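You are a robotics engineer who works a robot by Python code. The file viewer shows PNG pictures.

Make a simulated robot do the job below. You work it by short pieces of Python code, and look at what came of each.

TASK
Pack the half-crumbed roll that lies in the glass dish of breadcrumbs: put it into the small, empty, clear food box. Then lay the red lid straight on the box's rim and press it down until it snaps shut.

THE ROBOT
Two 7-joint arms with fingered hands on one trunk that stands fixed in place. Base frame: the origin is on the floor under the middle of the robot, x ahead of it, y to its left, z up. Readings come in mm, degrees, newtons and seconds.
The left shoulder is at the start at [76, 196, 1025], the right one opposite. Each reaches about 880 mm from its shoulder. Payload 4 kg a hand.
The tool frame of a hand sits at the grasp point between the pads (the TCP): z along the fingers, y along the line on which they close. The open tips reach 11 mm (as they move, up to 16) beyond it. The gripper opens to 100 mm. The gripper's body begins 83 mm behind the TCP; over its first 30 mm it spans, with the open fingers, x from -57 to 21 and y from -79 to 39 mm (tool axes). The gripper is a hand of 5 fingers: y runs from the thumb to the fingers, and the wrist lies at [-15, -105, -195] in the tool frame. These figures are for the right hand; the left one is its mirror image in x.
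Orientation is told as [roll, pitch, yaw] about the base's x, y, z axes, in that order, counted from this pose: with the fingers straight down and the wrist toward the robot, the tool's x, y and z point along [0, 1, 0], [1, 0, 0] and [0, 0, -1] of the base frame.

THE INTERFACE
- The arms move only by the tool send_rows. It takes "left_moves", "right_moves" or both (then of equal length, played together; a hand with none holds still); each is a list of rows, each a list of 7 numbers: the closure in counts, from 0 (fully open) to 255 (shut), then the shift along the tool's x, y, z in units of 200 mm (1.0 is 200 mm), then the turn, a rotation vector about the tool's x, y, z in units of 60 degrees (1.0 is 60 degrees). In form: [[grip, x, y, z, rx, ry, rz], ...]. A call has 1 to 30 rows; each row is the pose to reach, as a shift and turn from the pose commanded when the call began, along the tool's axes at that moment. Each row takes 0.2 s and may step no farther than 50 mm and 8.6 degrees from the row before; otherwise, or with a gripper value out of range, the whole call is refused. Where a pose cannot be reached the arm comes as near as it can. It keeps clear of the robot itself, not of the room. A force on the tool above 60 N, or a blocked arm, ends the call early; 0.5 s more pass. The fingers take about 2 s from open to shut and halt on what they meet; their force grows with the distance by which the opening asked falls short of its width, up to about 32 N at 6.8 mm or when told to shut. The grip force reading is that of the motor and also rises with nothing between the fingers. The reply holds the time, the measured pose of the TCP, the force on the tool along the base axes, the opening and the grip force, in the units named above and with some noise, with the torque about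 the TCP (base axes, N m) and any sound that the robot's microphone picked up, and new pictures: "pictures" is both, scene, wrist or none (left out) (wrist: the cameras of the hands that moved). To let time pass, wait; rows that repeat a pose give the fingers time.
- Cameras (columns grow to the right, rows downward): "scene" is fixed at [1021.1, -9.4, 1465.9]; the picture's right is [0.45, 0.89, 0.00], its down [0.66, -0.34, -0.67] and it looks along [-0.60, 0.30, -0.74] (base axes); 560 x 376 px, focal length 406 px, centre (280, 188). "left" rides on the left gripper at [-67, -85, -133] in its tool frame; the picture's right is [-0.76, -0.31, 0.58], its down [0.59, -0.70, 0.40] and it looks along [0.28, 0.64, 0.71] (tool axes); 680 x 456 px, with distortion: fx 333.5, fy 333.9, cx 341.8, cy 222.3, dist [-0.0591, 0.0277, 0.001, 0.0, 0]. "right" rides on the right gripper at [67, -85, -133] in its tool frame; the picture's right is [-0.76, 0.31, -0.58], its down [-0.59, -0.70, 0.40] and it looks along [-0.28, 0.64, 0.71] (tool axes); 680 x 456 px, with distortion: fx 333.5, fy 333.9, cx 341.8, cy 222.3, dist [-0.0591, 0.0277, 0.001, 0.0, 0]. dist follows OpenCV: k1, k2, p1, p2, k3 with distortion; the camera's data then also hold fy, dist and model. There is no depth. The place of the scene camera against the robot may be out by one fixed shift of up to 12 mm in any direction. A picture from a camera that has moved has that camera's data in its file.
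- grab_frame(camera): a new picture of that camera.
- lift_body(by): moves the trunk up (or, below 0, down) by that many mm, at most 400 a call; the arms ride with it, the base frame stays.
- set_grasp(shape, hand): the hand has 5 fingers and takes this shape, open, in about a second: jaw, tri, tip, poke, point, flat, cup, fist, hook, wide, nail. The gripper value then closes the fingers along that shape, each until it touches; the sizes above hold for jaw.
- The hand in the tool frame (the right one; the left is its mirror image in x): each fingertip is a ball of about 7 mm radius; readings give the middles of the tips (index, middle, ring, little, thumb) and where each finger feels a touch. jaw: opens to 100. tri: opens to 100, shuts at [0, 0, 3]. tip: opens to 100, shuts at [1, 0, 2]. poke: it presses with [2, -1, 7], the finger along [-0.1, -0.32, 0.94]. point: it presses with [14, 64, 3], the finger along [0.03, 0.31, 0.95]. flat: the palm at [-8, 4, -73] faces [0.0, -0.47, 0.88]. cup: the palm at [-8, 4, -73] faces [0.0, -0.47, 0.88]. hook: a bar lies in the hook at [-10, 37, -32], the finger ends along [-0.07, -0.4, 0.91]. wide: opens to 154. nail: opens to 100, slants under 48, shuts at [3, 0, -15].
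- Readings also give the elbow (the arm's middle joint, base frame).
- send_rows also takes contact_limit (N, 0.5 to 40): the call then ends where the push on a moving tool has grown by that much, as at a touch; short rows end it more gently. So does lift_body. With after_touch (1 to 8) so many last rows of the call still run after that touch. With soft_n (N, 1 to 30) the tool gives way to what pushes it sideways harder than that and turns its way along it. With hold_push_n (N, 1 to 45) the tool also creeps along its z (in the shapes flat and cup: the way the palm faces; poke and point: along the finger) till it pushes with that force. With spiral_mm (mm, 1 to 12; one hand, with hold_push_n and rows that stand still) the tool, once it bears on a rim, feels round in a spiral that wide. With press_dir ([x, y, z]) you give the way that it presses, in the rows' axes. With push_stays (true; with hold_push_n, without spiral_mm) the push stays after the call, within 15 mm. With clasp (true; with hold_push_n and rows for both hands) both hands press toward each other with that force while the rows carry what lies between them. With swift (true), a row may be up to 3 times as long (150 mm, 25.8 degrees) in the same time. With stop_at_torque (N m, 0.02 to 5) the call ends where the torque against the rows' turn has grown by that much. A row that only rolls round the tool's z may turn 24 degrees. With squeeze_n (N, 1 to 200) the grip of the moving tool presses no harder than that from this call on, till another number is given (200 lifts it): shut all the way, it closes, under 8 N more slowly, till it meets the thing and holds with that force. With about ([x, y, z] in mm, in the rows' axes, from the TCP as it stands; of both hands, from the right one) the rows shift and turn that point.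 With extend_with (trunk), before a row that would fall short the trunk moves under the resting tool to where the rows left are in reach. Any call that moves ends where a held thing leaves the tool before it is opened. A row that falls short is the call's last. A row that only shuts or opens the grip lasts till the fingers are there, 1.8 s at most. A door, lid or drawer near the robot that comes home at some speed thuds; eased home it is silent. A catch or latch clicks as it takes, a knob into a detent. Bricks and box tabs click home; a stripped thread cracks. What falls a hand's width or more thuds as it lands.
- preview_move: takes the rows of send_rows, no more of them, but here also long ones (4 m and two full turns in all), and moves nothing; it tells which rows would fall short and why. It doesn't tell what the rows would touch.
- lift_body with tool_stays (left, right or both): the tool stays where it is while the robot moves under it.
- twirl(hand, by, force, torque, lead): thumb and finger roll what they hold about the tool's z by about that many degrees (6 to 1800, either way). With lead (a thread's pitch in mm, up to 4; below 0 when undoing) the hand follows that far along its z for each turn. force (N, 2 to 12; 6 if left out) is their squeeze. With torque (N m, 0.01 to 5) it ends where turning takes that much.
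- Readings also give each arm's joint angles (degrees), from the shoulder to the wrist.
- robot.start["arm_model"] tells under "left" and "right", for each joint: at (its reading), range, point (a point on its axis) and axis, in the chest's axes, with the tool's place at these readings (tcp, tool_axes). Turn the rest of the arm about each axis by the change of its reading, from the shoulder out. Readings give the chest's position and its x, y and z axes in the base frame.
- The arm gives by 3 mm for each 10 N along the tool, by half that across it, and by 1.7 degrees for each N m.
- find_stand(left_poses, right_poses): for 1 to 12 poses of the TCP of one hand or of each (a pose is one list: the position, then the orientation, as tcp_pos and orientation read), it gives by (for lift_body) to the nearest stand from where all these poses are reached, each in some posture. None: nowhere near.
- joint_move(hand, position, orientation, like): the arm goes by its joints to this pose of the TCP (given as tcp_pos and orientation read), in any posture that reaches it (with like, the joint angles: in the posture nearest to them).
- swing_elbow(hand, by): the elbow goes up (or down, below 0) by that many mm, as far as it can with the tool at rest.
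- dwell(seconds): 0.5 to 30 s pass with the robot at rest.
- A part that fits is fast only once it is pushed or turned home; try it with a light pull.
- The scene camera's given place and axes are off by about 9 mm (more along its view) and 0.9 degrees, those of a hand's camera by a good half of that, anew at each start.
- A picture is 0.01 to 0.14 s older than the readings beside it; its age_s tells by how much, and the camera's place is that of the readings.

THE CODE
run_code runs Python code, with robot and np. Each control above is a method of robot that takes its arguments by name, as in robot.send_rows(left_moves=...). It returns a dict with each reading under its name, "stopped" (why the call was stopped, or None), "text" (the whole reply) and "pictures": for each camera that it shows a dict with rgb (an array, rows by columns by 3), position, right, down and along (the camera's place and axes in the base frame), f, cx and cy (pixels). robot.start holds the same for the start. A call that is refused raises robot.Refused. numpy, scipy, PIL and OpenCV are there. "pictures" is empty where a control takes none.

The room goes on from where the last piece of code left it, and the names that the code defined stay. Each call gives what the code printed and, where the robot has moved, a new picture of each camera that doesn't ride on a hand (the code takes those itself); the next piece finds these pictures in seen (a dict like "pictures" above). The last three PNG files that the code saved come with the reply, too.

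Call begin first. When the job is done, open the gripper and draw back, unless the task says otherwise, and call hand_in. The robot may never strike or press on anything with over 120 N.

Request:
begin()

```text
The code runs in /workdir/runs/start0.
clock: 0.0
left_tcp_pos: [420.3, 471.4, 1060.3]
left_orientation: [0.0, 0.0, 0.1]
left_force: [-0.2, -0.1, -0.3]
left_ft_torque: [-0.02, -0.03, -0.02]
left_gripper_width: 100.0
left_finger_force: 0.1
left_shape: jaw
left_fingertips: [[-5.6, 54.5, 0.4], [11.4, 57.3, 4.2], [27.3, 57.9, -0.2], [43.1, 53.1, -20.9], [0.8, -58.1, 2.8]]
left_joint angles: [23.2, 86.3, 34.4, 107.0, 89.5, -100.2, 15.2]
left_elbow: [99.1, 541.3, 1029.5]
right_tcp_pos: [449.1, 51.2, 1084.3]
right_orientation: [0.0, -0.1, 0.0]
right_force: [0.7, 0.0, 0.1]
right_ft_torque: [-0.01, 0.01, 0.0]
right_gripper_width: 99.9
right_finger_force: 0.1
right_shape: jaw
right_fingertips: [[5.1, 55.1, 0.9], [-11.5, 57.8, 4.8], [-27.5, 56.4, 0.0], [-42.8, 53.3, -21.4], [0.0, -58.1, 2.6]]
right_joint angles: [123.2, 15.0, -66.8, 108.5, -98.1, 112.5, -91.0]
right_elbow: [384.3, -260.4, 1162.7]
trunk travel left (down, up): [-225.0, 522.0]
chest position: [58.1, 0.9, 1027.3]
chest axes: [[0.9819, 0.0004, -0.1894], [-0.0005, 1.0, -0.0002], [0.1894, 0.0003, 0.9819]]
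at 0 s; pictures: scene
```

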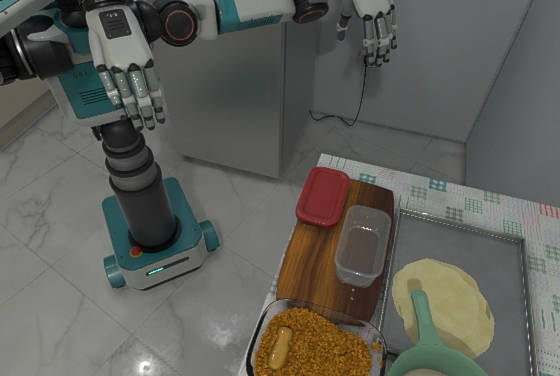

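```python
from PIL import Image
import cv2
def save(p,name,s=1,crop=None):
    im=Image.fromarray(np.asarray(p['rgb']).astype(np.uint8))
    if crop: im=im.crop(crop)
    if s!=1: im=im.resize((int(im.width*s),int(im.height*s)),Image.LANCZOS)
    im.save(name)
print({k:(v if k not in('pictures','text') else None) for k,v in robot.start.items()})
P={}
for c in ['scene','left','right']:
    r=robot.grab_frame(camera=c)
    P[c]=r['pictures'][c]
    print(c,{k:v for k,v in P[c].items() if k!='rgb'})
save(P['scene'],'s.png',3,(230,130,560,376))
save(P['left'],'l.png',1.5)
save(P['right'],'r.png',1.5)
```

```text
{'stopped': None, 'text': None, 'clock': 0.0, 'left_tcp_pos': [420.3, 471.4, 1060.3], 'left_orientation': [0.0, 0.0, 0.1], 'left_force': [-0.2, -0.1, -0.3], 'left_ft_torque': [-0.02, -0.03, -0.02], 'left_gripper_width': 100.0, 'left_finger_force': 0.1, 'left_shape': 'jaw', 'left_fingertips': [[-5.6, 54.5, 0.4], [11.4, 57.3, 4.2], [27.3, 57.9, -0.2], [43.1, 53.1, -20.9], [0.8, -58.1, 2.8]], 'left_joint angles': [23.2, 86.3, 34.4, 107.0, 89.5, -100.2, 15.2], 'left_elbow': [99.1, 541.3, 1029.5], 'right_tcp_pos': [449.1, 51.2, 1084.3], 'right_orientation': [0.0, -0.1, 0.0], 'right_force': [0.7, 0.0, 0.1], 'right_ft_torque': [-0.01, 0.01, 0.0], 'right_gripper_width': 99.9, 'right_finger_force': 0.1, 'right_shape': 'jaw', 'right_fingertips': [[5.1, 55.1, 0.9], [-11.5, 57.8, 4.8], [-27.5, 56.4, 0.0], [-42.8, 53.3, -21.4], [0.0, -58.1, 2.6]], 'right_joint angles': [123.2, 15.0, -66.8, 108.5, -98.1, 112.5, -91.0], 'right_elbow': [384.3, -260.4, 1162.7], 'trunk travel left (down, up)': [-225.0, 522.0], 'chest position': [58.1, 0.9, 1027.3], 'chest axes': [[0.9819, 0.0004, -0.1894], [-0.0005, 1.0, -0.0002], [0.1894, 0.0003, 0.9819]], 'pictures': None, 'arm_model': {'left': {'at':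 [23.24, 86.26, 34.38, 107.05, 89.54, -100.24, 15.18], 'range': [[-66.0, 170.0], [-23.0, 147.0], [-147.0, 147.0], [2.0, 144.0], [-164.0, 164.0], [-115.0, 115.0], [-172.0, 172.0]], 'point': [[19.5, 125.0, 0.3], [19.5, 196.0, 0.3], [22.2, 298.8, -5.9], [44.7, 539.6, 5.4], [101.3, 542.9, 94.7], [210.1, 487.4, 272.3], [250.9, 487.4, 235.4]], 'axis': [[0.0, -1.0, -0.0002], [0.9187, 0.0, 0.3949], [-0.0257, -0.9979, 0.0598], [0.844, -0.0537, -0.5337], [-0.5047, 0.2574, -0.824], [-0.1748, -0.9652, -0.1945], [-0.7422, -0.0006, 0.6702]], 'slides': [False, False, False, False, False, False, False], 'tcp': [350.3, 472.5, 100.8], 'tool_axes': [[-0.0007, 1.0, 0.0001], [0.9819, 0.0006, 0.1894], [0.1894, 0.0003, -0.9819]]}, 'right': {'at': [123.22, 15.04, -66.78, 108.54, -98.07, 112.46, -91.02], 'range': [[-66.0, 170.0], [-23.0, 147.0], [-147.0, 147.0], [2.0, 144.0], [-164.0, 164.0], [-115.0, 115.0], [-172.0, 172.0]], 'point': [[19.5, -125.4, 0.2], [19.5, -196.4, 0.2], [102.7, -223.1, 54.7], [296.2, -258.5, 195.9], [291.7, -163.7, 242.8], [233.0, 35.3, 300.7], [273.8, 35.3, 263.8]], 'axis': [[0.0, -1.0, -0.0002], [0.5482, 0.0002, -0.8364], [0.8077, -0.2596, 0.5294], [-0.5893, -0.381, 0.7124], [-0.2727, 0.9239, 0.2684], [-0.6702, 0.0177, -0.7419], [0.7421, 0.0002, -0.6703]], 'slides': [False, False, False, False, False, False, False], 'tcp': [373.1, 50.4, 129.1], 'tool_axes': [[-0.0003, 1.0, 0.0], [0.9819, 0.0003, 0.1892], [0.1892, 0.0001, -0.9819]]}}}
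scene {'position': array([1021.1,   -9.4, 1465.9]), 'right': array([0.4523, 0.8918, 0.    ]), 'down': array([ 0.6638, -0.3367, -0.6679]), 'along': array([-0.5956,  0.3021, -0.7443]), 'f': 406.4, 'cx': 280.0, 'cy': 188.0, 'age_s': 0.076}
left {'position': array([ 335.2,  405.8, 1191.7]), 'right': array([-0.3053, -0.7581, -0.5763]), 'down': array([-0.7047,  0.5868, -0.3987]), 'along': array([ 0.6405,  0.2844, -0.7134]), 'f': 333.5, 'cx': 341.8, 'cy': 222.3, 'fy': 333.9, 'dist': array([-0.0591,  0.0277,  0.001 ,  0.    ,  0.    ]), 'model': 'radial', 'age_s': 0.035}
right {'position': array([ 364.3,  118.2, 1216.9]), 'right': array([ 0.3062, -0.7565,  0.5779]), 'down': array([-0.7037, -0.5887, -0.3977]), 'along': array([ 0.6411, -0.2849, -0.7127]), 'f': 333.5, 'cx': 341.8, 'cy': 222.3, 'fy': 333.9, 'dist': array([-0.0591,  0.0277,  0.001 ,  0.    ,  0.    ]), 'model': 'radial', 'age_s': 0.037}
at 0 s; pictures: s.png, l.png, r.png
```

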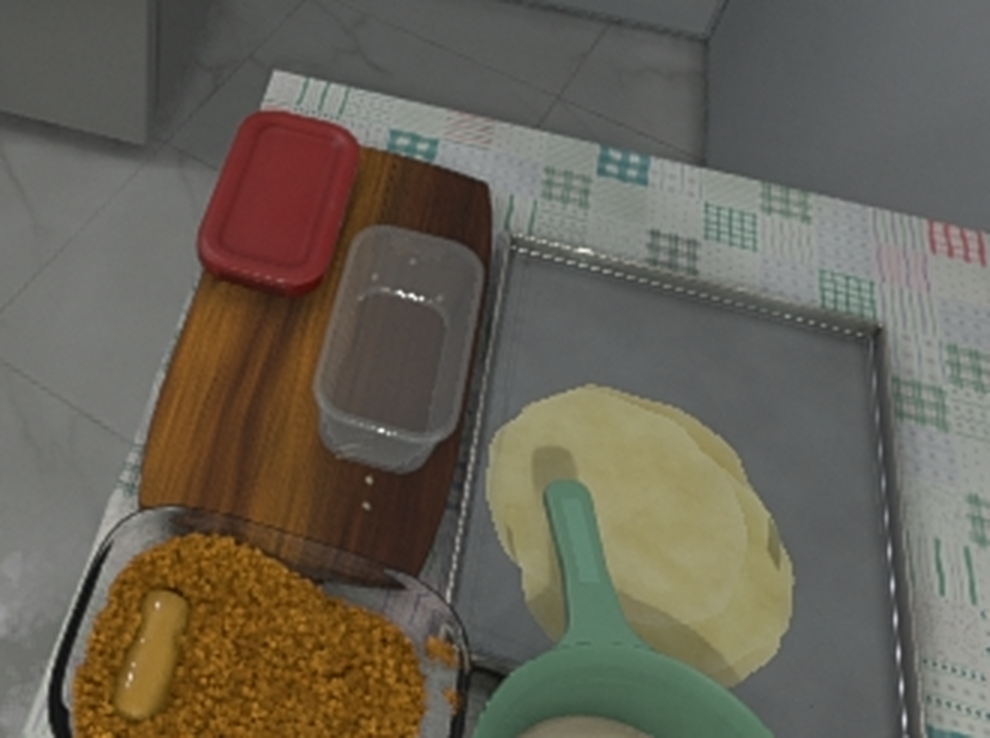

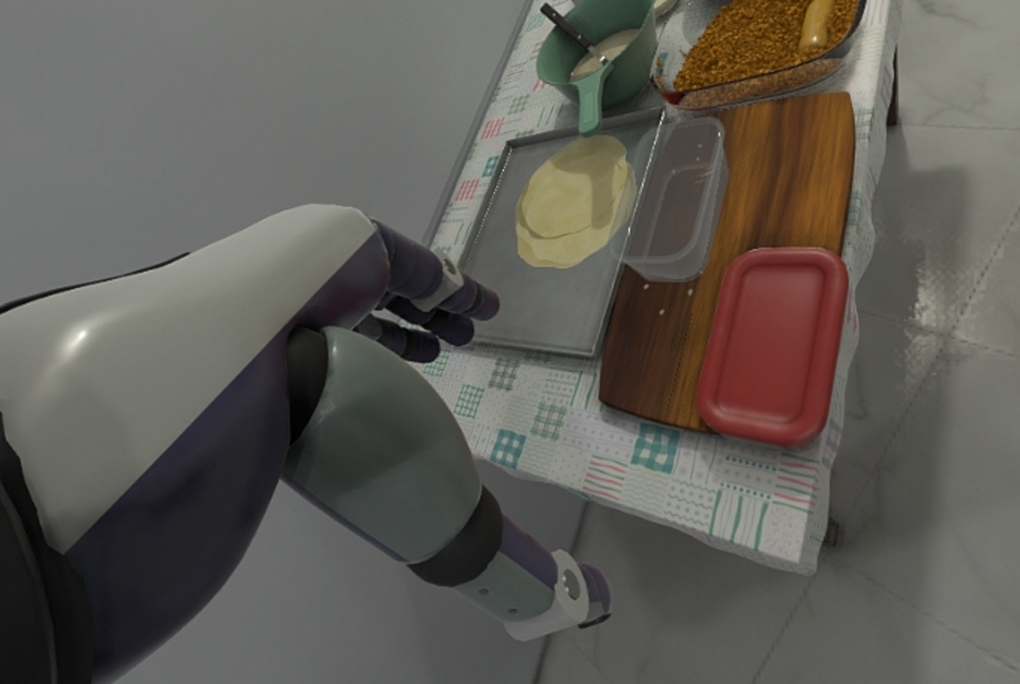

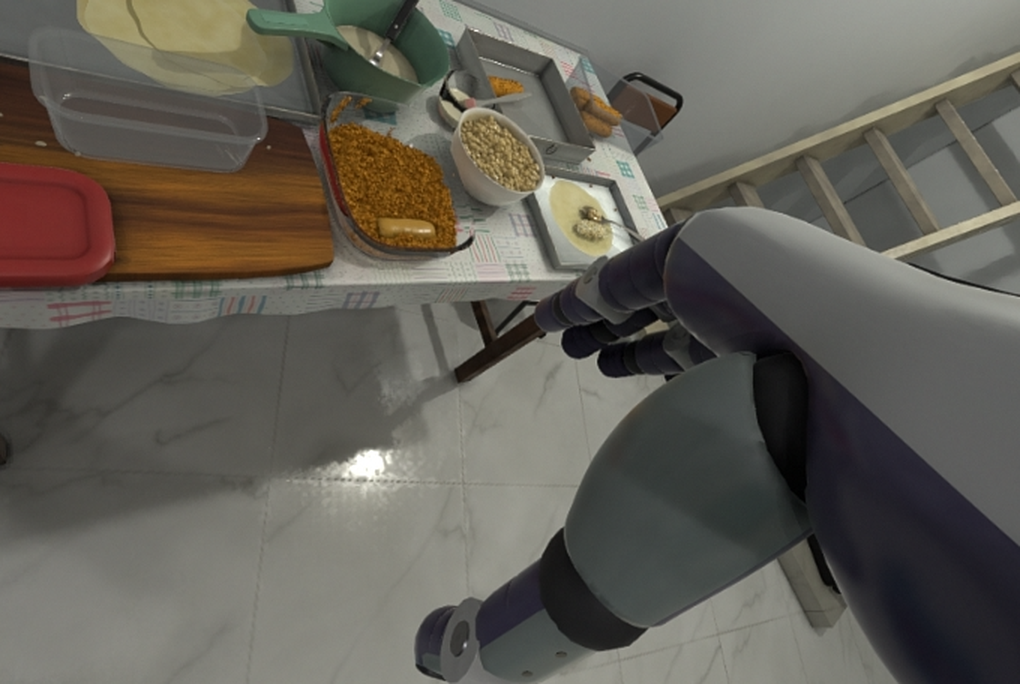

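```python
from scipy.spatial.transform import Rotation as Rot
np.set_printoptions(precision=1,suppress=True)
def Kd(p):
    K=np.array([[p['f'],0,p['cx']],[0,p.get('fy',p['f']),p['cy']],[0,0,1.]])
    return K,np.array(p.get('dist',np.zeros(5)),float)
def ray(p,uv):
    K,d=Kd(p)
    x,y=cv2.undistortPointsIter(np.array([[uv]],float),K,d,None,None,(3,50,1e-9))[0,0]
    v=x*np.array(p['right'])+y*np.array(p['down'])+np.array(p['along'])
    return np.array(p['position'],float),v/np.linalg.norm(v)
def onz(p,uv,z):
    o,v=ray(p,uv); return o+v*(z-o[2])/v[2]
def tri(obs):
    A=np.zeros((3,3));b=np.zeros(3);rs=[]
    for p,uv in obs:
        o,v=ray(p,uv);M=np.eye(3)-np.outer(v,v);A+=M;b+=M@o;rs.append((o,M))
    X=np.linalg.solve(A,b)
    return X,[round(float(np.linalg.norm(M@(X-o))),1) for o,M in rs]
def proj(p,X):
    X=np.atleast_2d(np.array(X,float))-np.array(p['position'])
    C=np.stack([X@np.array(p[k]) for k in('right','down','along')],1)
    K,d=Kd(p)
    return cv2.projectPoints(C,np.zeros(3),np.zeros(3),K,d)[0][:,0]
def S(u,v): return (P['scene'],(230+u/3,130+v/3))
def L(u,v): return (P['left'],(u/1.5,v/1.5))
def R(u,v): return (P['right'],(u/1.5,v/1.5))
print('roll',tri([S(153,655),R(406,227),L(818,22)]))
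print('lid c',tri([S(279,198),L(776,340)]))
print('board corner',tri([S(488,183),L(600,400)]))
print('board corner2',tri([S(139,501),L(850,93),R(332,264)]))
print('tray corner',tri([S(512,239),L(597,355)]))
print('crumb',tri([S(369,480),R(269,147)]))
print('table corner',tri([S(272,72),L(808,530)]))
print('handle',tri([S(566,483),L(589,130),R(251,17)]))
```

```text
roll (array([793.2, 114.7, 773. ]), [6.2, 5.4, 1.5])
lid c (array([527.8, 355.3, 764.8]), [4.1, 4.1])
board corner (array([580.2, 516. , 755.2]), [5.8, 5.8])
board corner2 (array([698.9, 152.8, 758. ]), [6.0, 3.8, 4.6])
tray corner (array([630.7, 498.9, 750.2]), [4.0, 4.0])
crumb (array([757.3, 279.5, 774.9]), [2.5, 2.5])
table corner (array([396.2, 426. , 754.9]), [2.2, 2.2])
handle (array([830.3, 363.2, 832.2]), [9.7, 1.7, 8.2])
at 0 s; pictures: none, as the robot has not moved
```

```python
R0=np.array([[0,1,0],[1,0,0],[0,0,-1.]]).T
def Rm(o): return Rot.from_euler('xyz',o,degrees=True).as_matrix()@R0
def Om(Rr): return Rot.from_matrix(Rr@R0.T).as_euler('xyz',degrees=True)
last={'r':robot.start}
CMD={h:(np.array(robot.start[h+'_tcp_pos']),Rm(robot.start[h+'_orientation'])) for h in('left','right')}
GR={'left':0,'right':0}
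def sync(h,r=None):
    r=r or last['r']
    CMD[h]=(np.array(r[h+'_tcp_pos']),Rm(r[h+'_orientation']))
def mkrows(h,pos,ori=None,grip=None,step=35,astep=6,hold=0,ease=True):
    p0,Ra=CMD[h]
    Rb=Ra if ori is None else (Rm(ori) if np.ndim(ori)==1 else ori)
    d=Ra.T@(np.array(pos,float)-p0); rv=Rot.from_matrix(Ra.T@Rb).as_rotvec(degrees=True)
    n=max(1,int(np.ceil(max(np.linalg.norm(d)/step,np.linalg.norm(rv)/astep))))
    g=GR[h] if grip is None else grip
    rows=[[g,*(d*i/n/200),*(rv*i/n/60)] for i in range(1,n+1)]
    rows+= [rows[-1]]*hold
    return [[float(x) for x in r] for r in rows],Rb,g
def show(r,h):
    print(h,'pos',r[h+'_tcp_pos'],'ori',r[h+'_orientation'],'F',r[h+'_force'],'T',r[h+'_ft_torque'],'w',r[h+'_gripper_width'],'ff',r[h+'_finger_force'],'stopped',r['stopped'],'t',r['clock'])
    for k in r:
        if 'sound' in k or 'touch' in k or 'feel' in k: print('  ',k,r[k])
def go(h,pos,ori=None,grip=None,step=35,astep=6,hold=0,quiet=False,**kw):
    rows,Rb,g=mkrows(h,pos,ori,grip,step,astep,hold)
    if len(rows)>30:
        p0,Ra=CMD[h]
        Rh=Ra@Rot.from_rotvec(Rot.from_matrix(Ra.T@Rb).as_rotvec()/2).as_matrix()
        r=go(h,(p0+np.array(pos))/2,Rh,grip,step,astep,0,quiet,**kw)
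        if r['stopped']: return r
        return go(h,pos,Rb,grip,step,astep,hold,quiet,**kw)
    r=robot.send_rows(**{h+'_moves':rows},**kw)
    last['r']=r; GR[h]=g
    err=np.linalg.norm(np.array(r[h+'_tcp_pos'])-np.array(pos))
    if r['stopped'] or err>6 or 'hold_push_n' in kw: sync(h,r)
    else: CMD[h]=(np.array(pos,float),Rb)
    if not quiet: show(r,h)
    if r['stopped'] or err>6: print('TEXT:',r['text'])
    return r
def prev(h,pos,ori=None):
    rows,Rb,g=mkrows(h,pos,ori)
    r=robot.preview_move(**{h+'_moves':rows[:30]}); print(r['text'])
def pic(c):
    return robot.grab_frame(camera=c)['pictures'][c]
prev('left',[430,400,950],[0,0,0])
prev('left',[528,355,790],[0,0,45])
prev('left',[793,115,790],[0,0,45])
prev('right',[793,115,790],[0,0,45])
print(robot.find_stand(left_poses=[[528,355,780,0,0,45],[660,360,780,0,0,45],[793,115,780,0,0,45]])['text'])
print(robot.find_stand(right_poses=[[528,355,780,0,0,45],[660,360,780,0,0,45],[793,115,780,0,0,45]])['text'])
```

```text
every row is in reach
left fingertips at the last pose, as now bent (base frame): [[485.0, 395.0, 950.0], [487.0, 412.0, 946.0], [488.0, 429.0, 950.0], [483.0, 444.0, 971.0], [372.0, 401.0, 947.0]]
every row is in reach
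left fingertips at the last pose, as now bent (base frame): [[571.0, 391.0, 790.0], [560.0, 404.0, 786.0], [549.0, 417.0, 790.0], [535.0, 424.0, 811.0], [487.0, 315.0, 787.0]]
left hand would fall short: row 14, 15, 16, 17 (row 14: joint 1, 2 at its end (1 is at the shoulder); short by 32.0 mm and 2.0 degrees; another posture of the arm reaches the last pose; with extend_with the robot looks for a place from which the rows are in reach)
left fingertips at the last pose, as now bent (base frame): [[836.0, 151.0, 790.0], [825.0, 164.0, 786.0], [814.0, 177.0, 790.0], [800.0, 184.0, 811.0], [751.0, 75.0, 787.0]]
right hand would fall short: row 13, 14 (row 13: joint 7 at its end (1 is at the shoulder); short by 34.0 mm and 3.0 degrees; the last pose is in reach with the trunk moved by -100.0 mm; with extend_with the robot looks for a place from which the rows are in reach)
right fingertips at the last pose, as now bent (base frame): [[826.0, 158.0, 789.0], [839.0, 147.0, 785.0], [851.0, 135.0, 789.0], [859.0, 122.0, 810.0], [750.0, 73.0, 786.0]]
by: -200.0
by: None
at 0 s; pictures: scene
```

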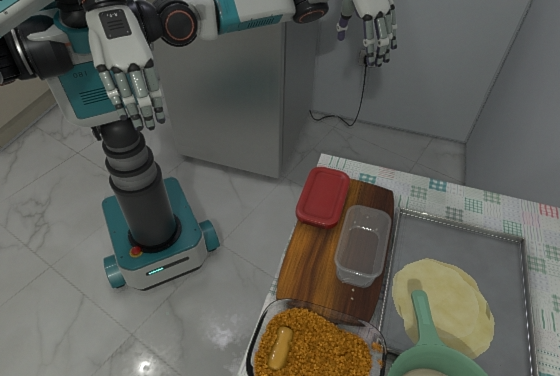

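```python
V=[]
def view(h,pos,ori,name=None,**kw):
    r=go(h,pos,ori,hold=1,**kw)
    robot.dwell(seconds=0.5)
    g=robot.grab_frame(camera=h)
    p=g['pictures'][h]; p['hand']=h
    p['tcp']=np.array(r[h+'_tcp_pos']); p['ori']=np.array(r[h+'_orientation'])
    V.append(p); print('view',len(V)-1,p['position'],r[h+'_joint angles'])
    if name: save(p,name,1.5)
    return p
view('left',[440,420,950],[0,0,0],'a.png')
view('left',[450,380,930],[0,0,45],'b.png')
view('left',[570,400,960],[0,0,45],'c.png')
```

```text
left pos [439.0, 420.8, 948.2] ori [0.0, 0.0, 0.1] F [-0.3, -0.4, 0.1] T [-0.02, -0.04, 0.02] w 100.0 ff 0.1 stopped None t 1.4
view 0 [ 355.1  354.2 1080.7] [17.0, 71.9, 31.0, 122.6, 76.2, -97.3, 22.4]
left pos [450.3, 380.9, 929.9] ori [0.1, 0.2, 45.0] F [-0.7, 0.2, -0.1] T [-0.04, 0.03, -0.02] w 100.0 ff 0.0 stopped None t 3.9
view 1 [ 438.2  274.2 1062. ] [4.8, 109.6, 16.7, 131.2, 74.3, -85.3, 92.4]
left pos [570.0, 400.8, 960.1] ori [0.2, 0.3, 45.0] F [-0.5, -1.1, 0.3] T [0.01, 0.0, 0.0] w 100.0 ff 0.0 stopped None t 5.7
view 2 [ 558.3  293.8 1092.3] [-16.1, 126.6, 27.6, 104.3, 83.1, -71.0, 83.3]
at 6 s; pictures: scene, a.png, b.png, c.png
```

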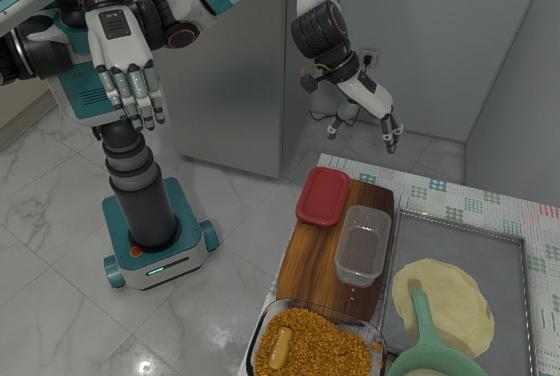

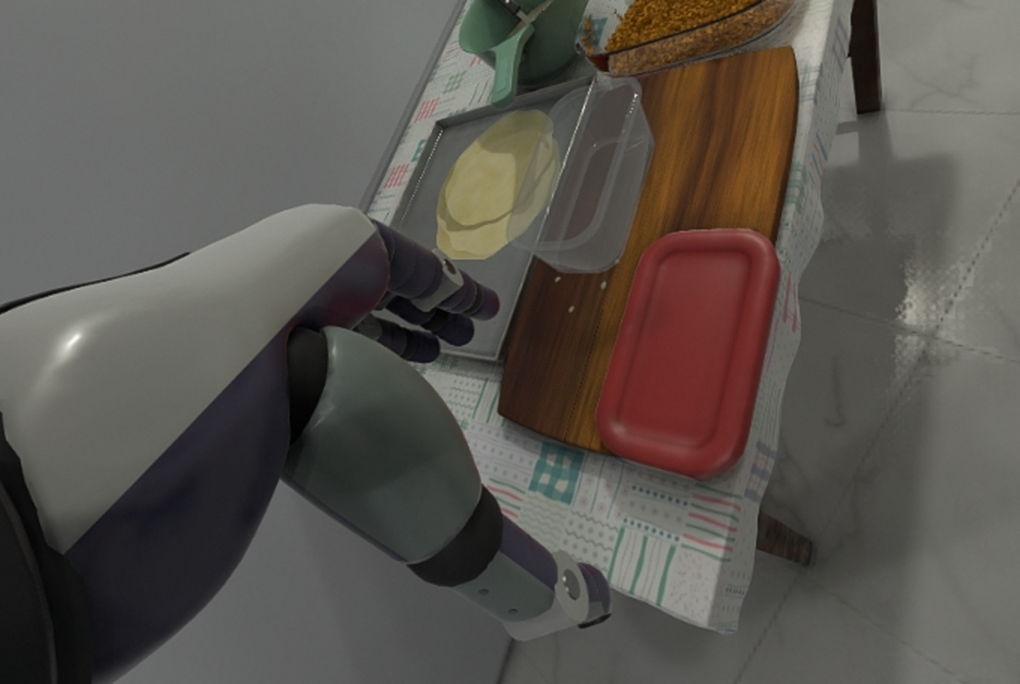

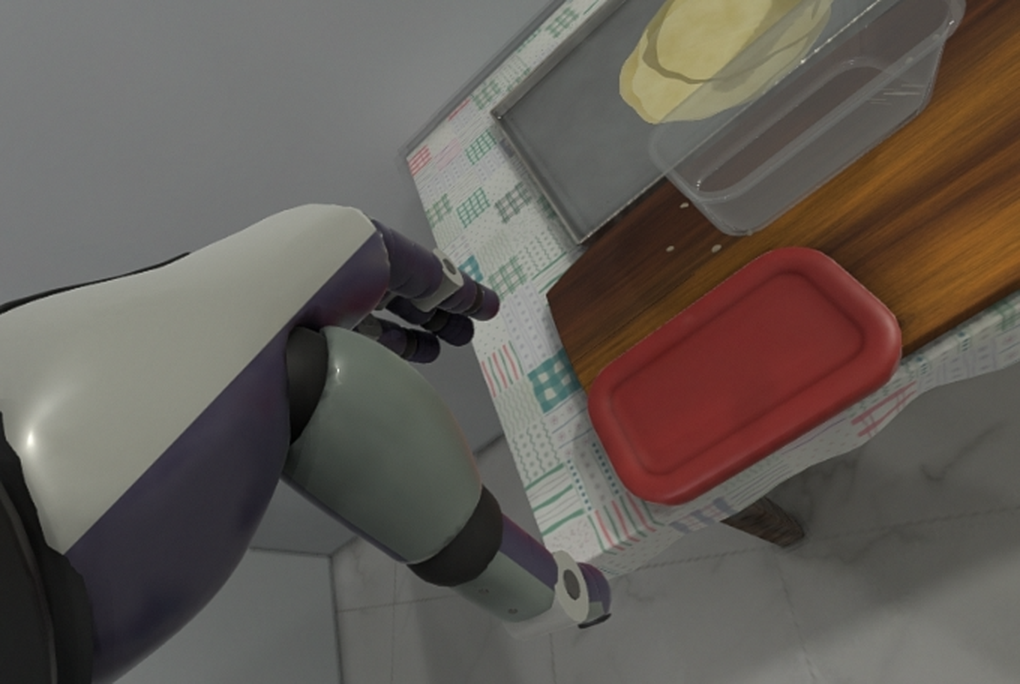

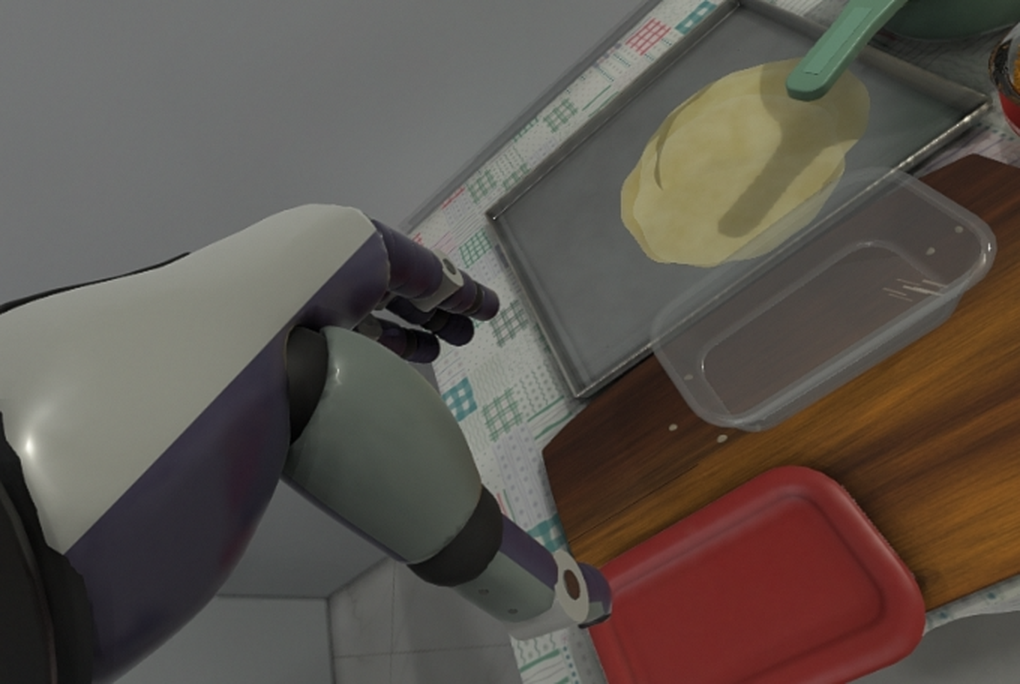

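```python
prev('right',[620,60,1000],[0,0,0])
prev('right',[680,60,960],[0,0,30])
prev('right',[400,-250,1050],[0,0,0])
for yaw in (20,35,48):
    print(yaw,'L',robot.find_stand(left_poses=[[660,360,790,0,0,yaw],[660,360,900,0,0,yaw],[793,115,775,0,0,yaw],[793,115,880,0,0,yaw]])['text'])
    print(yaw,'R',robot.find_stand(right_poses=[[660,360,790,0,0,yaw],[660,360,900,0,0,yaw],[793,115,775,0,0,yaw],[793,115,880,0,0,yaw]])['text'])
print(last['r']['text'])
```

```text
every row is in reach
right fingertips at the last pose, as now bent (base frame): [[674.0, 65.0, 999.0], [676.0, 48.0, 995.0], [676.0, 31.0, 999.0], [672.0, 16.0, 1020.0], [561.0, 59.0, 997.0]]
every row is in reach
right fingertips at the last pose, as now bent (base frame): [[723.0, 92.0, 959.0], [733.0, 78.0, 955.0], [742.0, 64.0, 959.0], [746.0, 49.0, 980.0], [628.0, 30.0, 956.0]]
every row is in reach
right fingertips at the last pose, as now bent (base frame): [[454.0, -245.0, 1050.0], [456.0, -262.0, 1046.0], [456.0, -279.0, 1050.0], [452.0, -294.0, 1071.0], [341.0, -251.0, 1047.0]]
20 L by: -200.0
20 R by: None
35 L by: -200.0
35 R by: None
48 L by: None
48 R by: None
clock: 5.7
left_tcp_pos: [570.0, 400.8, 960.1]
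left_orientation: [0.2, 0.3, 45.0]
left_force: [-0.5, -1.1, 0.3]
left_ft_torque: [0.01, 0.0, 0.0]
left_gripper_width: 100.0
left_finger_force: 0.0
left_shape: jaw
left_fingertips: [[-5.6, 54.5, 0.4], [11.4, 57.3, 4.2], [27.3, 57.9, -0.2], [43.1, 53.1, -20.9], [0.8, -58.1, 2.8]]
left_joint angles: [-16.1, 126.6, 27.6, 104.3, 83.1, -71.0, 83.3]
left_elbow: [197.2, 463.7, 1202.8]
right_tcp_pos: [447.8, 50.7, 1083.9]
right_orientation: [0.0, -0.1, 0.0]
right_force: [-0.3, -0.2, -0.2]
right_ft_torque: [0.01, -0.02, 0.0]
right_gripper_width: 99.9
right_finger_force: 0.0
right_shape: jaw
right_fingertips: [[5.1, 55.1, 0.9], [-11.5, 57.8, 4.8], [-27.5, 56.4, 0.0], [-42.8, 53.3, -21.4], [0.0, -58.1, 2.6]]
right_joint angles: [123.2, 15.1, -66.8, 108.6, -98.1, 112.4, -91.1]
right_elbow: [386.1, -258.0, 1160.7]
left joints allow a turn about the tool's z of: [160.0, -90.0]
trunk travel left (down, up): [-225.0, 522.0]
chest position: [57.7, 1.0, 1027.4]
chest axes: [[0.9819, -0.0002, -0.1892], [0.0001, 1.0, -0.0003], [0.1892, 0.0003, 0.9819]]
at 6 s; pictures: scene
```

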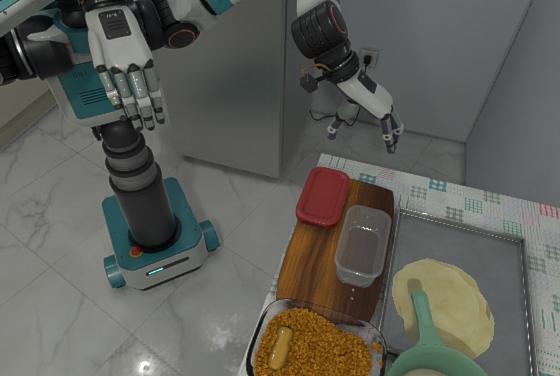

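```python
view('right',[640,60,980],[0,0,0],'a.png')
view('right',[700,60,930],[0,0,30],'b.png')
view('right',[760,20,930],[0,-15,30],'c.png')
```

```text
right pos [640.6, 58.7, 981.5] ori [0.0, 0.0, 0.0] F [0.1, 0.9, -0.7] T [0.03, -0.03, 0.0] w 99.9 ff 0.1 stopped None t 8.6
view 3 [ 555.1  127.4 1112.8] [117.6, 12.6, -87.6, 81.9, -109.3, 85.2, -110.4]
right pos [696.8, 60.1, 929.3] ori [0.2, -0.1, 30.2] F [0.7, -0.5, -0.2] T [0.02, 0.0, -0.03] w 99.9 ff 0.2 stopped None t 10.6
view 4 [ 590.1   75.4 1062.8] [108.4, 13.9, -84.4, 69.1, -102.3, 66.0, -151.9]
right pos [758.5, 19.9, 928.7] ori [0.1, -14.9, 30.1] F [-0.5, 0.4, 0.0] T [0.0, 0.0, -0.01] w 99.9 ff 0.0 stopped None t 12.2
view 5 [ 622.6   20.3 1036.6] [104.0, 20.7, -83.3, 70.4, -110.1, 49.9, -154.1]
at 13 s; pictures: scene, a.png, b.png, c.png
```

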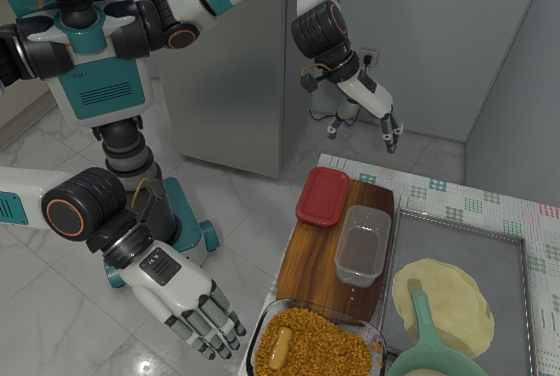

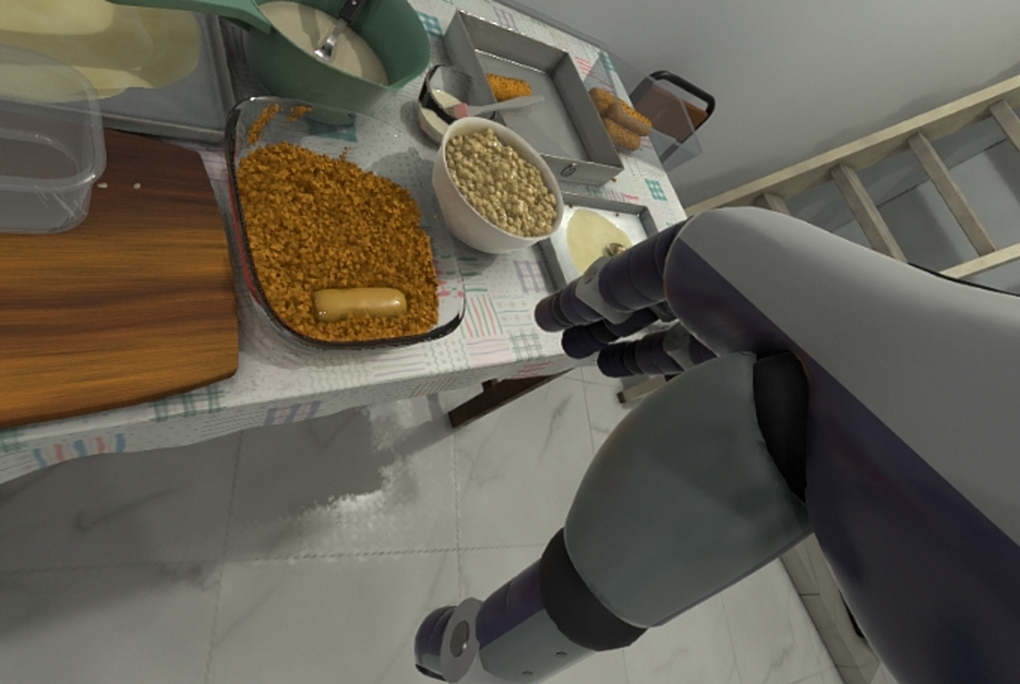

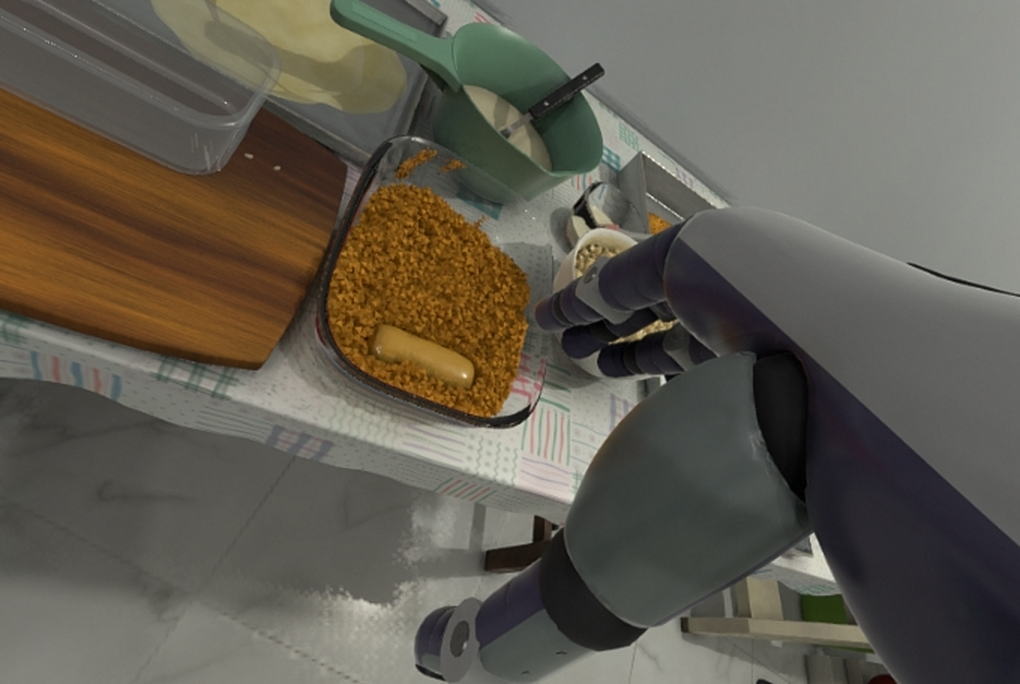

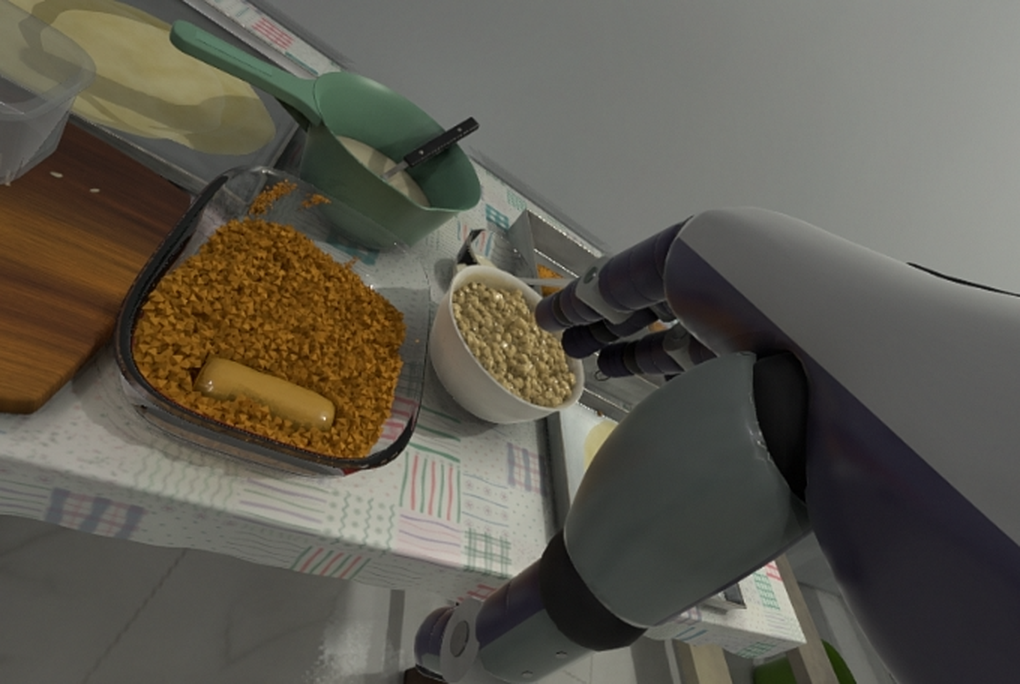

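```python
go('right',[600,-50,1020],[0,0,0])
go('right',[430,-280,1080],[0,0,0])
r=robot.lift_body(by=-170,tool_stays='left'); last['r']=r; sync('left'); sync('right'); print(r['text'])
```

```text
right pos [598.5, -49.4, 1020.9] ori [-0.1, -0.1, -0.1] F [-0.4, 0.2, 0.9] T [0.02, 0.0, 0.0] w 99.9 ff 0.1 stopped None t 14.4
right pos [428.8, -280.5, 1080.3] ori [0.0, -0.1, 0.2] F [0.1, -0.1, 0.8] T [0.0, 0.03, -0.03] w 99.9 ff 0.1 stopped None t 16.7
clock: 19.7
left_tcp_pos: [569.2, 400.2, 962.7]
left_orientation: [0.0, -0.1, 44.8]
left_force: [0.1, -0.4, 0.9]
left_ft_torque: [-0.03, -0.01, 0.02]
left_gripper_width: 100.0
left_finger_force: 0.0
left_shape: jaw
left_fingertips: [[-5.6, 54.5, 0.4], [11.4, 57.3, 4.2], [27.3, 57.9, -0.2], [43.1, 53.1, -20.9], [0.8, -58.1, 2.8]]
left_joint angles: [11.5, 127.2, 37.0, 96.7, 94.9, -90.9, 68.1]
left_elbow: [203.3, 459.1, 1063.0]
right_tcp_pos: [427.1, -281.4, 912.4]
right_orientation: [0.2, 0.1, 0.0]
right_force: [-0.2, 0.2, 0.9]
right_ft_torque: [-0.04, 0.01, 0.03]
right_gripper_width: 99.9
right_finger_force: 0.1
right_shape: jaw
right_fingertips: [[5.1, 55.1, 0.9], [-11.5, 57.8, 4.8], [-27.5, 56.4, 0.0], [-42.8, 53.3, -21.4], [0.0, -58.1, 2.6]]
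right_joint angles: [117.8, 71.6, -34.4, 130.6, -81.0, 114.9, -123.7]
right_elbow: [260.2, -516.5, 887.0]
trunk travel left (down, up): [-55.0, 692.0]
chest position: [118.8, -0.1, 858.9]
chest axes: [[0.9192, 0.0, -0.3937], [0.0, 1.0, 0.0], [0.3937, -0.0001, 0.9192]]
at 20 s; pictures: scene
```

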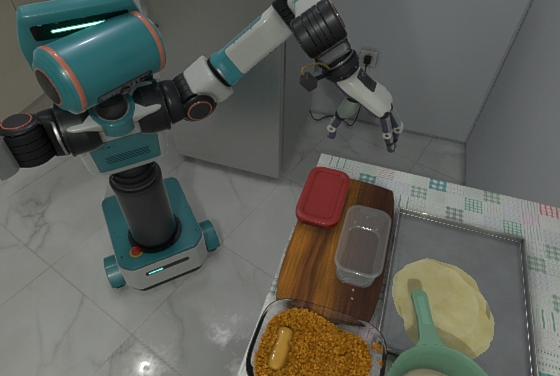

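```python
view('left',[600,470,950],[0,0,5],'a.png')
view('left',[620,330,940],[0,0,20],'b.png')
prev('left',[700,220,920],[0,0,20])
prev('left',[740,150,900],[0,-10,35])
```

```text
left pos [601.4, 471.7, 947.9] ori [0.0, 0.2, 5.0] F [-0.7, 0.0, 0.2] T [-0.01, -0.01, -0.01] w 100.0 ff 0.1 stopped None t 21.6
view 6 [ 522.6  397.2 1080.2] [5.6, 115.7, 41.9, 81.3, 104.1, -78.2, 13.6]
left pos [622.0, 332.1, 939.5] ori [0.2, 0.1, 20.2] F [-0.4, -0.2, -0.1] T [0.02, 0.0, -0.03] w 100.0 ff 0.1 stopped None t 24.3
view 7 [ 564.5  239.7 1071.4] [3.3, 129.9, 42.0, 95.8, 100.3, -76.1, 52.1]
every row is in reach
left fingertips at the last pose, as now bent (base frame): [[755.0, 234.0, 918.0], [751.0, 251.0, 914.0], [746.0, 267.0, 918.0], [736.0, 280.0, 939.0], [647.0, 201.0, 916.0]]
left hand would fall short: row 6, 7 (row 6: joint 2 at its end (1 is at the shoulder); short by 7.0 mm and 1.0 degrees; another posture of the arm reaches the last pose; with extend_with the robot looks for a place from which the rows are in reach)
left fingertips at the last pose, as now bent (base frame): [[789.0, 177.0, 908.0], [781.0, 193.0, 904.0], [772.0, 207.0, 909.0], [756.0, 214.0, 928.0], [695.0, 119.0, 886.0]]
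at 25 s; pictures: scene, a.png, b.png
```

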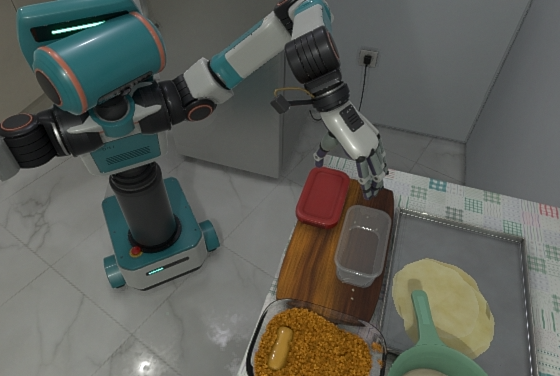

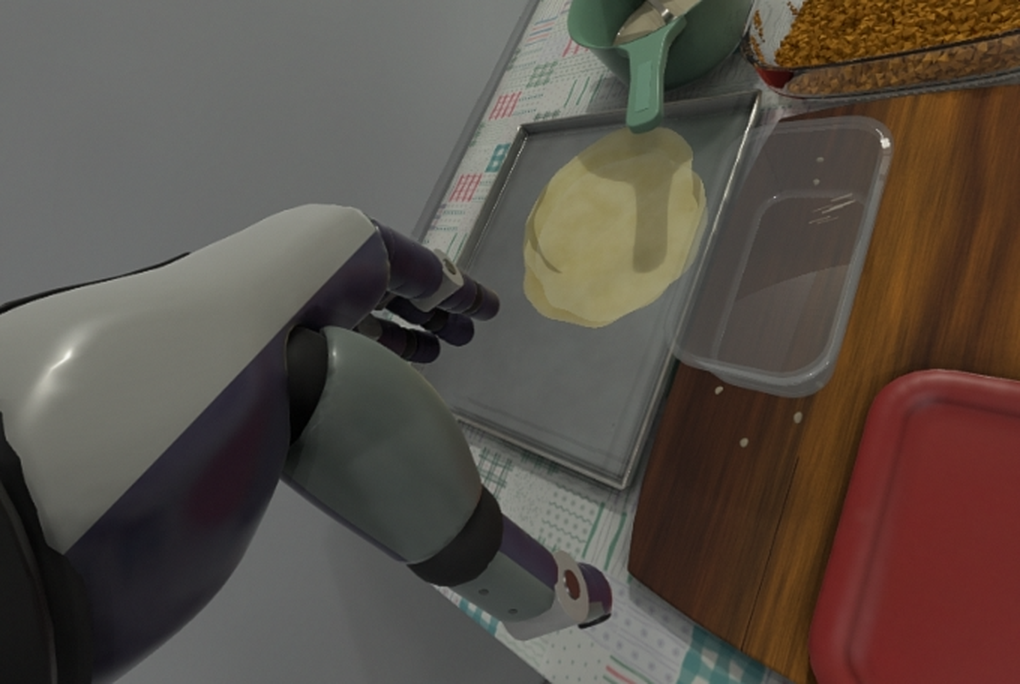

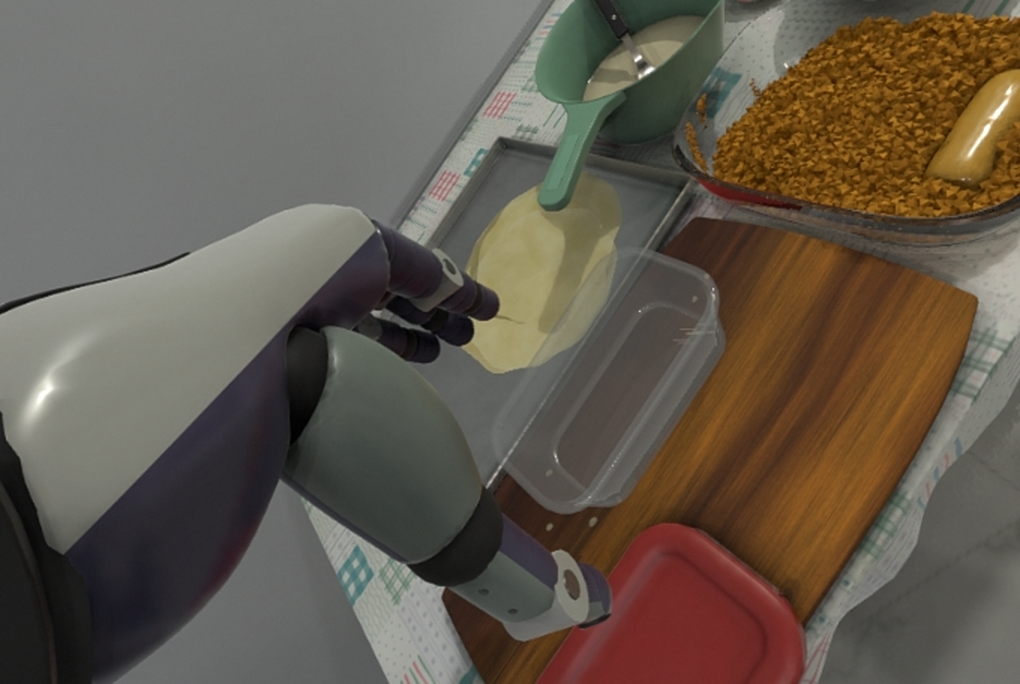

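```python
view('left',[700,220,925],[0,0,15],'a.png')
from scipy.optimize import least_squares
AM=robot.start['arm_model']
def fk(h,q,r=None):
    r=r or last['r']; m=AM[h]
    T=np.eye(4); pts=[]
    for i in range(7):
        a=np.array(m['axis'][i]);a=a/np.linalg.norm(a);p=np.array(m['point'][i])
        pts.append(T[:3,:3]@p+T[:3,3])
        Rr=Rot.from_rotvec(a*np.radians(q[i]-m['at'][i])).as_matrix()
        Ti=np.eye(4);Ti[:3,:3]=Rr;Ti[:3,3]=p-Rr@p
        T=T@Ti
    C=np.array(r['chest axes']).T;c=np.array(r['chest position'])
    return C@(T[:3,:3]@np.array(m['tcp'])+T[:3,3])+c, C@T[:3,:3]@np.array(m['tool_axes']).T, [C@p+c for p in pts]
p,Rr,pts=fk('left',last['r']['left_joint angles']);print(p,Om(Rr),pts[3],last['r']['left_elbow'])
def ik(h,pos,Rt,q0,r=None):
    rg=np.array(AM[h]['range']);mid=rg.mean(1);half=(rg[:,1]-rg[:,0])/2
    def f(q):
        p,Rr,_=fk(h,q,r)
        return np.r_[p-pos,Rot.from_matrix(Rr.T@Rt).as_rotvec(degrees=True)*3,1.0*((q-mid)/half)**3]
    s=least_squares(f,np.clip(q0,rg[:,0]+1,rg[:,1]-1),bounds=(rg[:,0],rg[:,1]),max_nfev=60)
    return s.x,np.linalg.norm(s.fun[:6]),np.minimum(s.x-rg[:,0],rg[:,1]-s.x).min()
def ikall(h,pos,ori,n=10,r=None):
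    rg=np.array(AM[h]['range']);out=[]
    rng=np.random.default_rng(0)
    for k in range(n):
        q,e,m=ik(h,np.array(pos,float),Rm(ori),rng.uniform(rg[:,0],rg[:,1]),r)
        if e<2 and not any(np.abs(q-o[0]).max()<15 for o in out): out.append((q,e,m))
    for q,e,m in out: print('   ',q.round(),round(m),'elbow',fk(h,q,r)[2][3].round())
for pos,ori in [([793,115,775],[0,0,45]),([793,115,880],[0,0,45]),([660,360,790],[0,0,45]),([660,360,900],[0,0,45]),([528,355,780],[0,0,45])]:
    print(pos,ori); ikall('left',pos,ori,12)
```

```text
left pos [702.1, 222.4, 922.3] ori [0.2, 0.2, 15.1] F [-0.3, -0.2, 0.4] T [-0.02, -0.01, -0.01] w 100.0 ff 0.1 stopped None t 26.2
view 8 [ 636.4  136.5 1053.6] [-16.9, 142.9, 58.3, 83.9, 97.3, -74.8, 55.2]
[701.7 222.  922.6] [ 0.2  0.1 15. ] [ 335.5  381.6 1062.2] [335.2, 383.9, 1061.9]
[793, 115, 775] [0, 0, 45]
    [ 130.   15. -101.   61.   71.  -92.   88.] 23 elbow [463. 253. 946.]
    [ 122.   15.  -85.   61. -123.   99.  -96.] 16 elbow [471. 255. 908.]
    [ 132.   14. -105.   61. -106.   90.  -91.] 25 elbow [461. 251. 955.]
    [  96.   -8.  -14.   61.  -21. -111.   47.] 4 elbow [469. 141. 779.]
    [123.  15. -86.  61.  57. -99.  85.] 16 elbow [471. 255. 910.]
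[793, 115, 880] [0, 0, 45]
    [ 139.    9. -100.   47.   76.  -96.   77.] 19 elbow [450. 218. 994.]
    [ 135.    9.  -92.   47. -113.  100. -104.] 15 elbow [456. 220. 979.]
    [ 114.   -3.  -28.   47.   -1. -114.   53.] 1 elbow [478. 163. 885.]
[660, 360, 790] [0, 0, 45]
    [ 129.   60.  -88.  101. -117.   99. -101.] 16 elbow [326. 478. 905.]
    [ 163.  -23.  135.  101. -129.  -31.   -8.] 0 elbow [ 363.   81. 1084.]
    [-14. 130.  40. 101.  82. -76.  86.] 17 elbow [ 298.  448. 1022.]
    [ -16.  128.   44.  101. -100.   78.  -94.] 19 elbow [ 299.  453. 1012.]
    [  89.  -13.   30.  101.  -54. -107.  -10.] 8 elbow [456. 134. 738.]
[660, 360, 900] [0, 0, 45]
    [ 145.   54.  -94.   90. -109.  103. -108.] 12 elbow [330. 455. 969.]
    [ 108.  -15.   36.   90.  -67. -107.  -15.] 8 elbow [474. 124. 847.]
    [ -11.  132.   49.   90.  -92.   86. -105.] 15 elbow [ 292.  433. 1046.]
    [-12. 132.  51.  90.  87. -87.  75.] 15 elbow [ 294.  436. 1042.]
[528, 355, 780] [0, 0, 45]
    [ 130.   76.  -85.  128. -111.  107.  -92.] 8 elbow [242. 521. 887.]
    [ 14. 121.  19. 128.  81. -78.  96.] 16 elbow [ 196.  483. 1031.]
    [   3.  112.   34.  128. -103.   89.  -86.] 16 elbow [209. 507. 978.]
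at 27 s; pictures: scene, a.png
```

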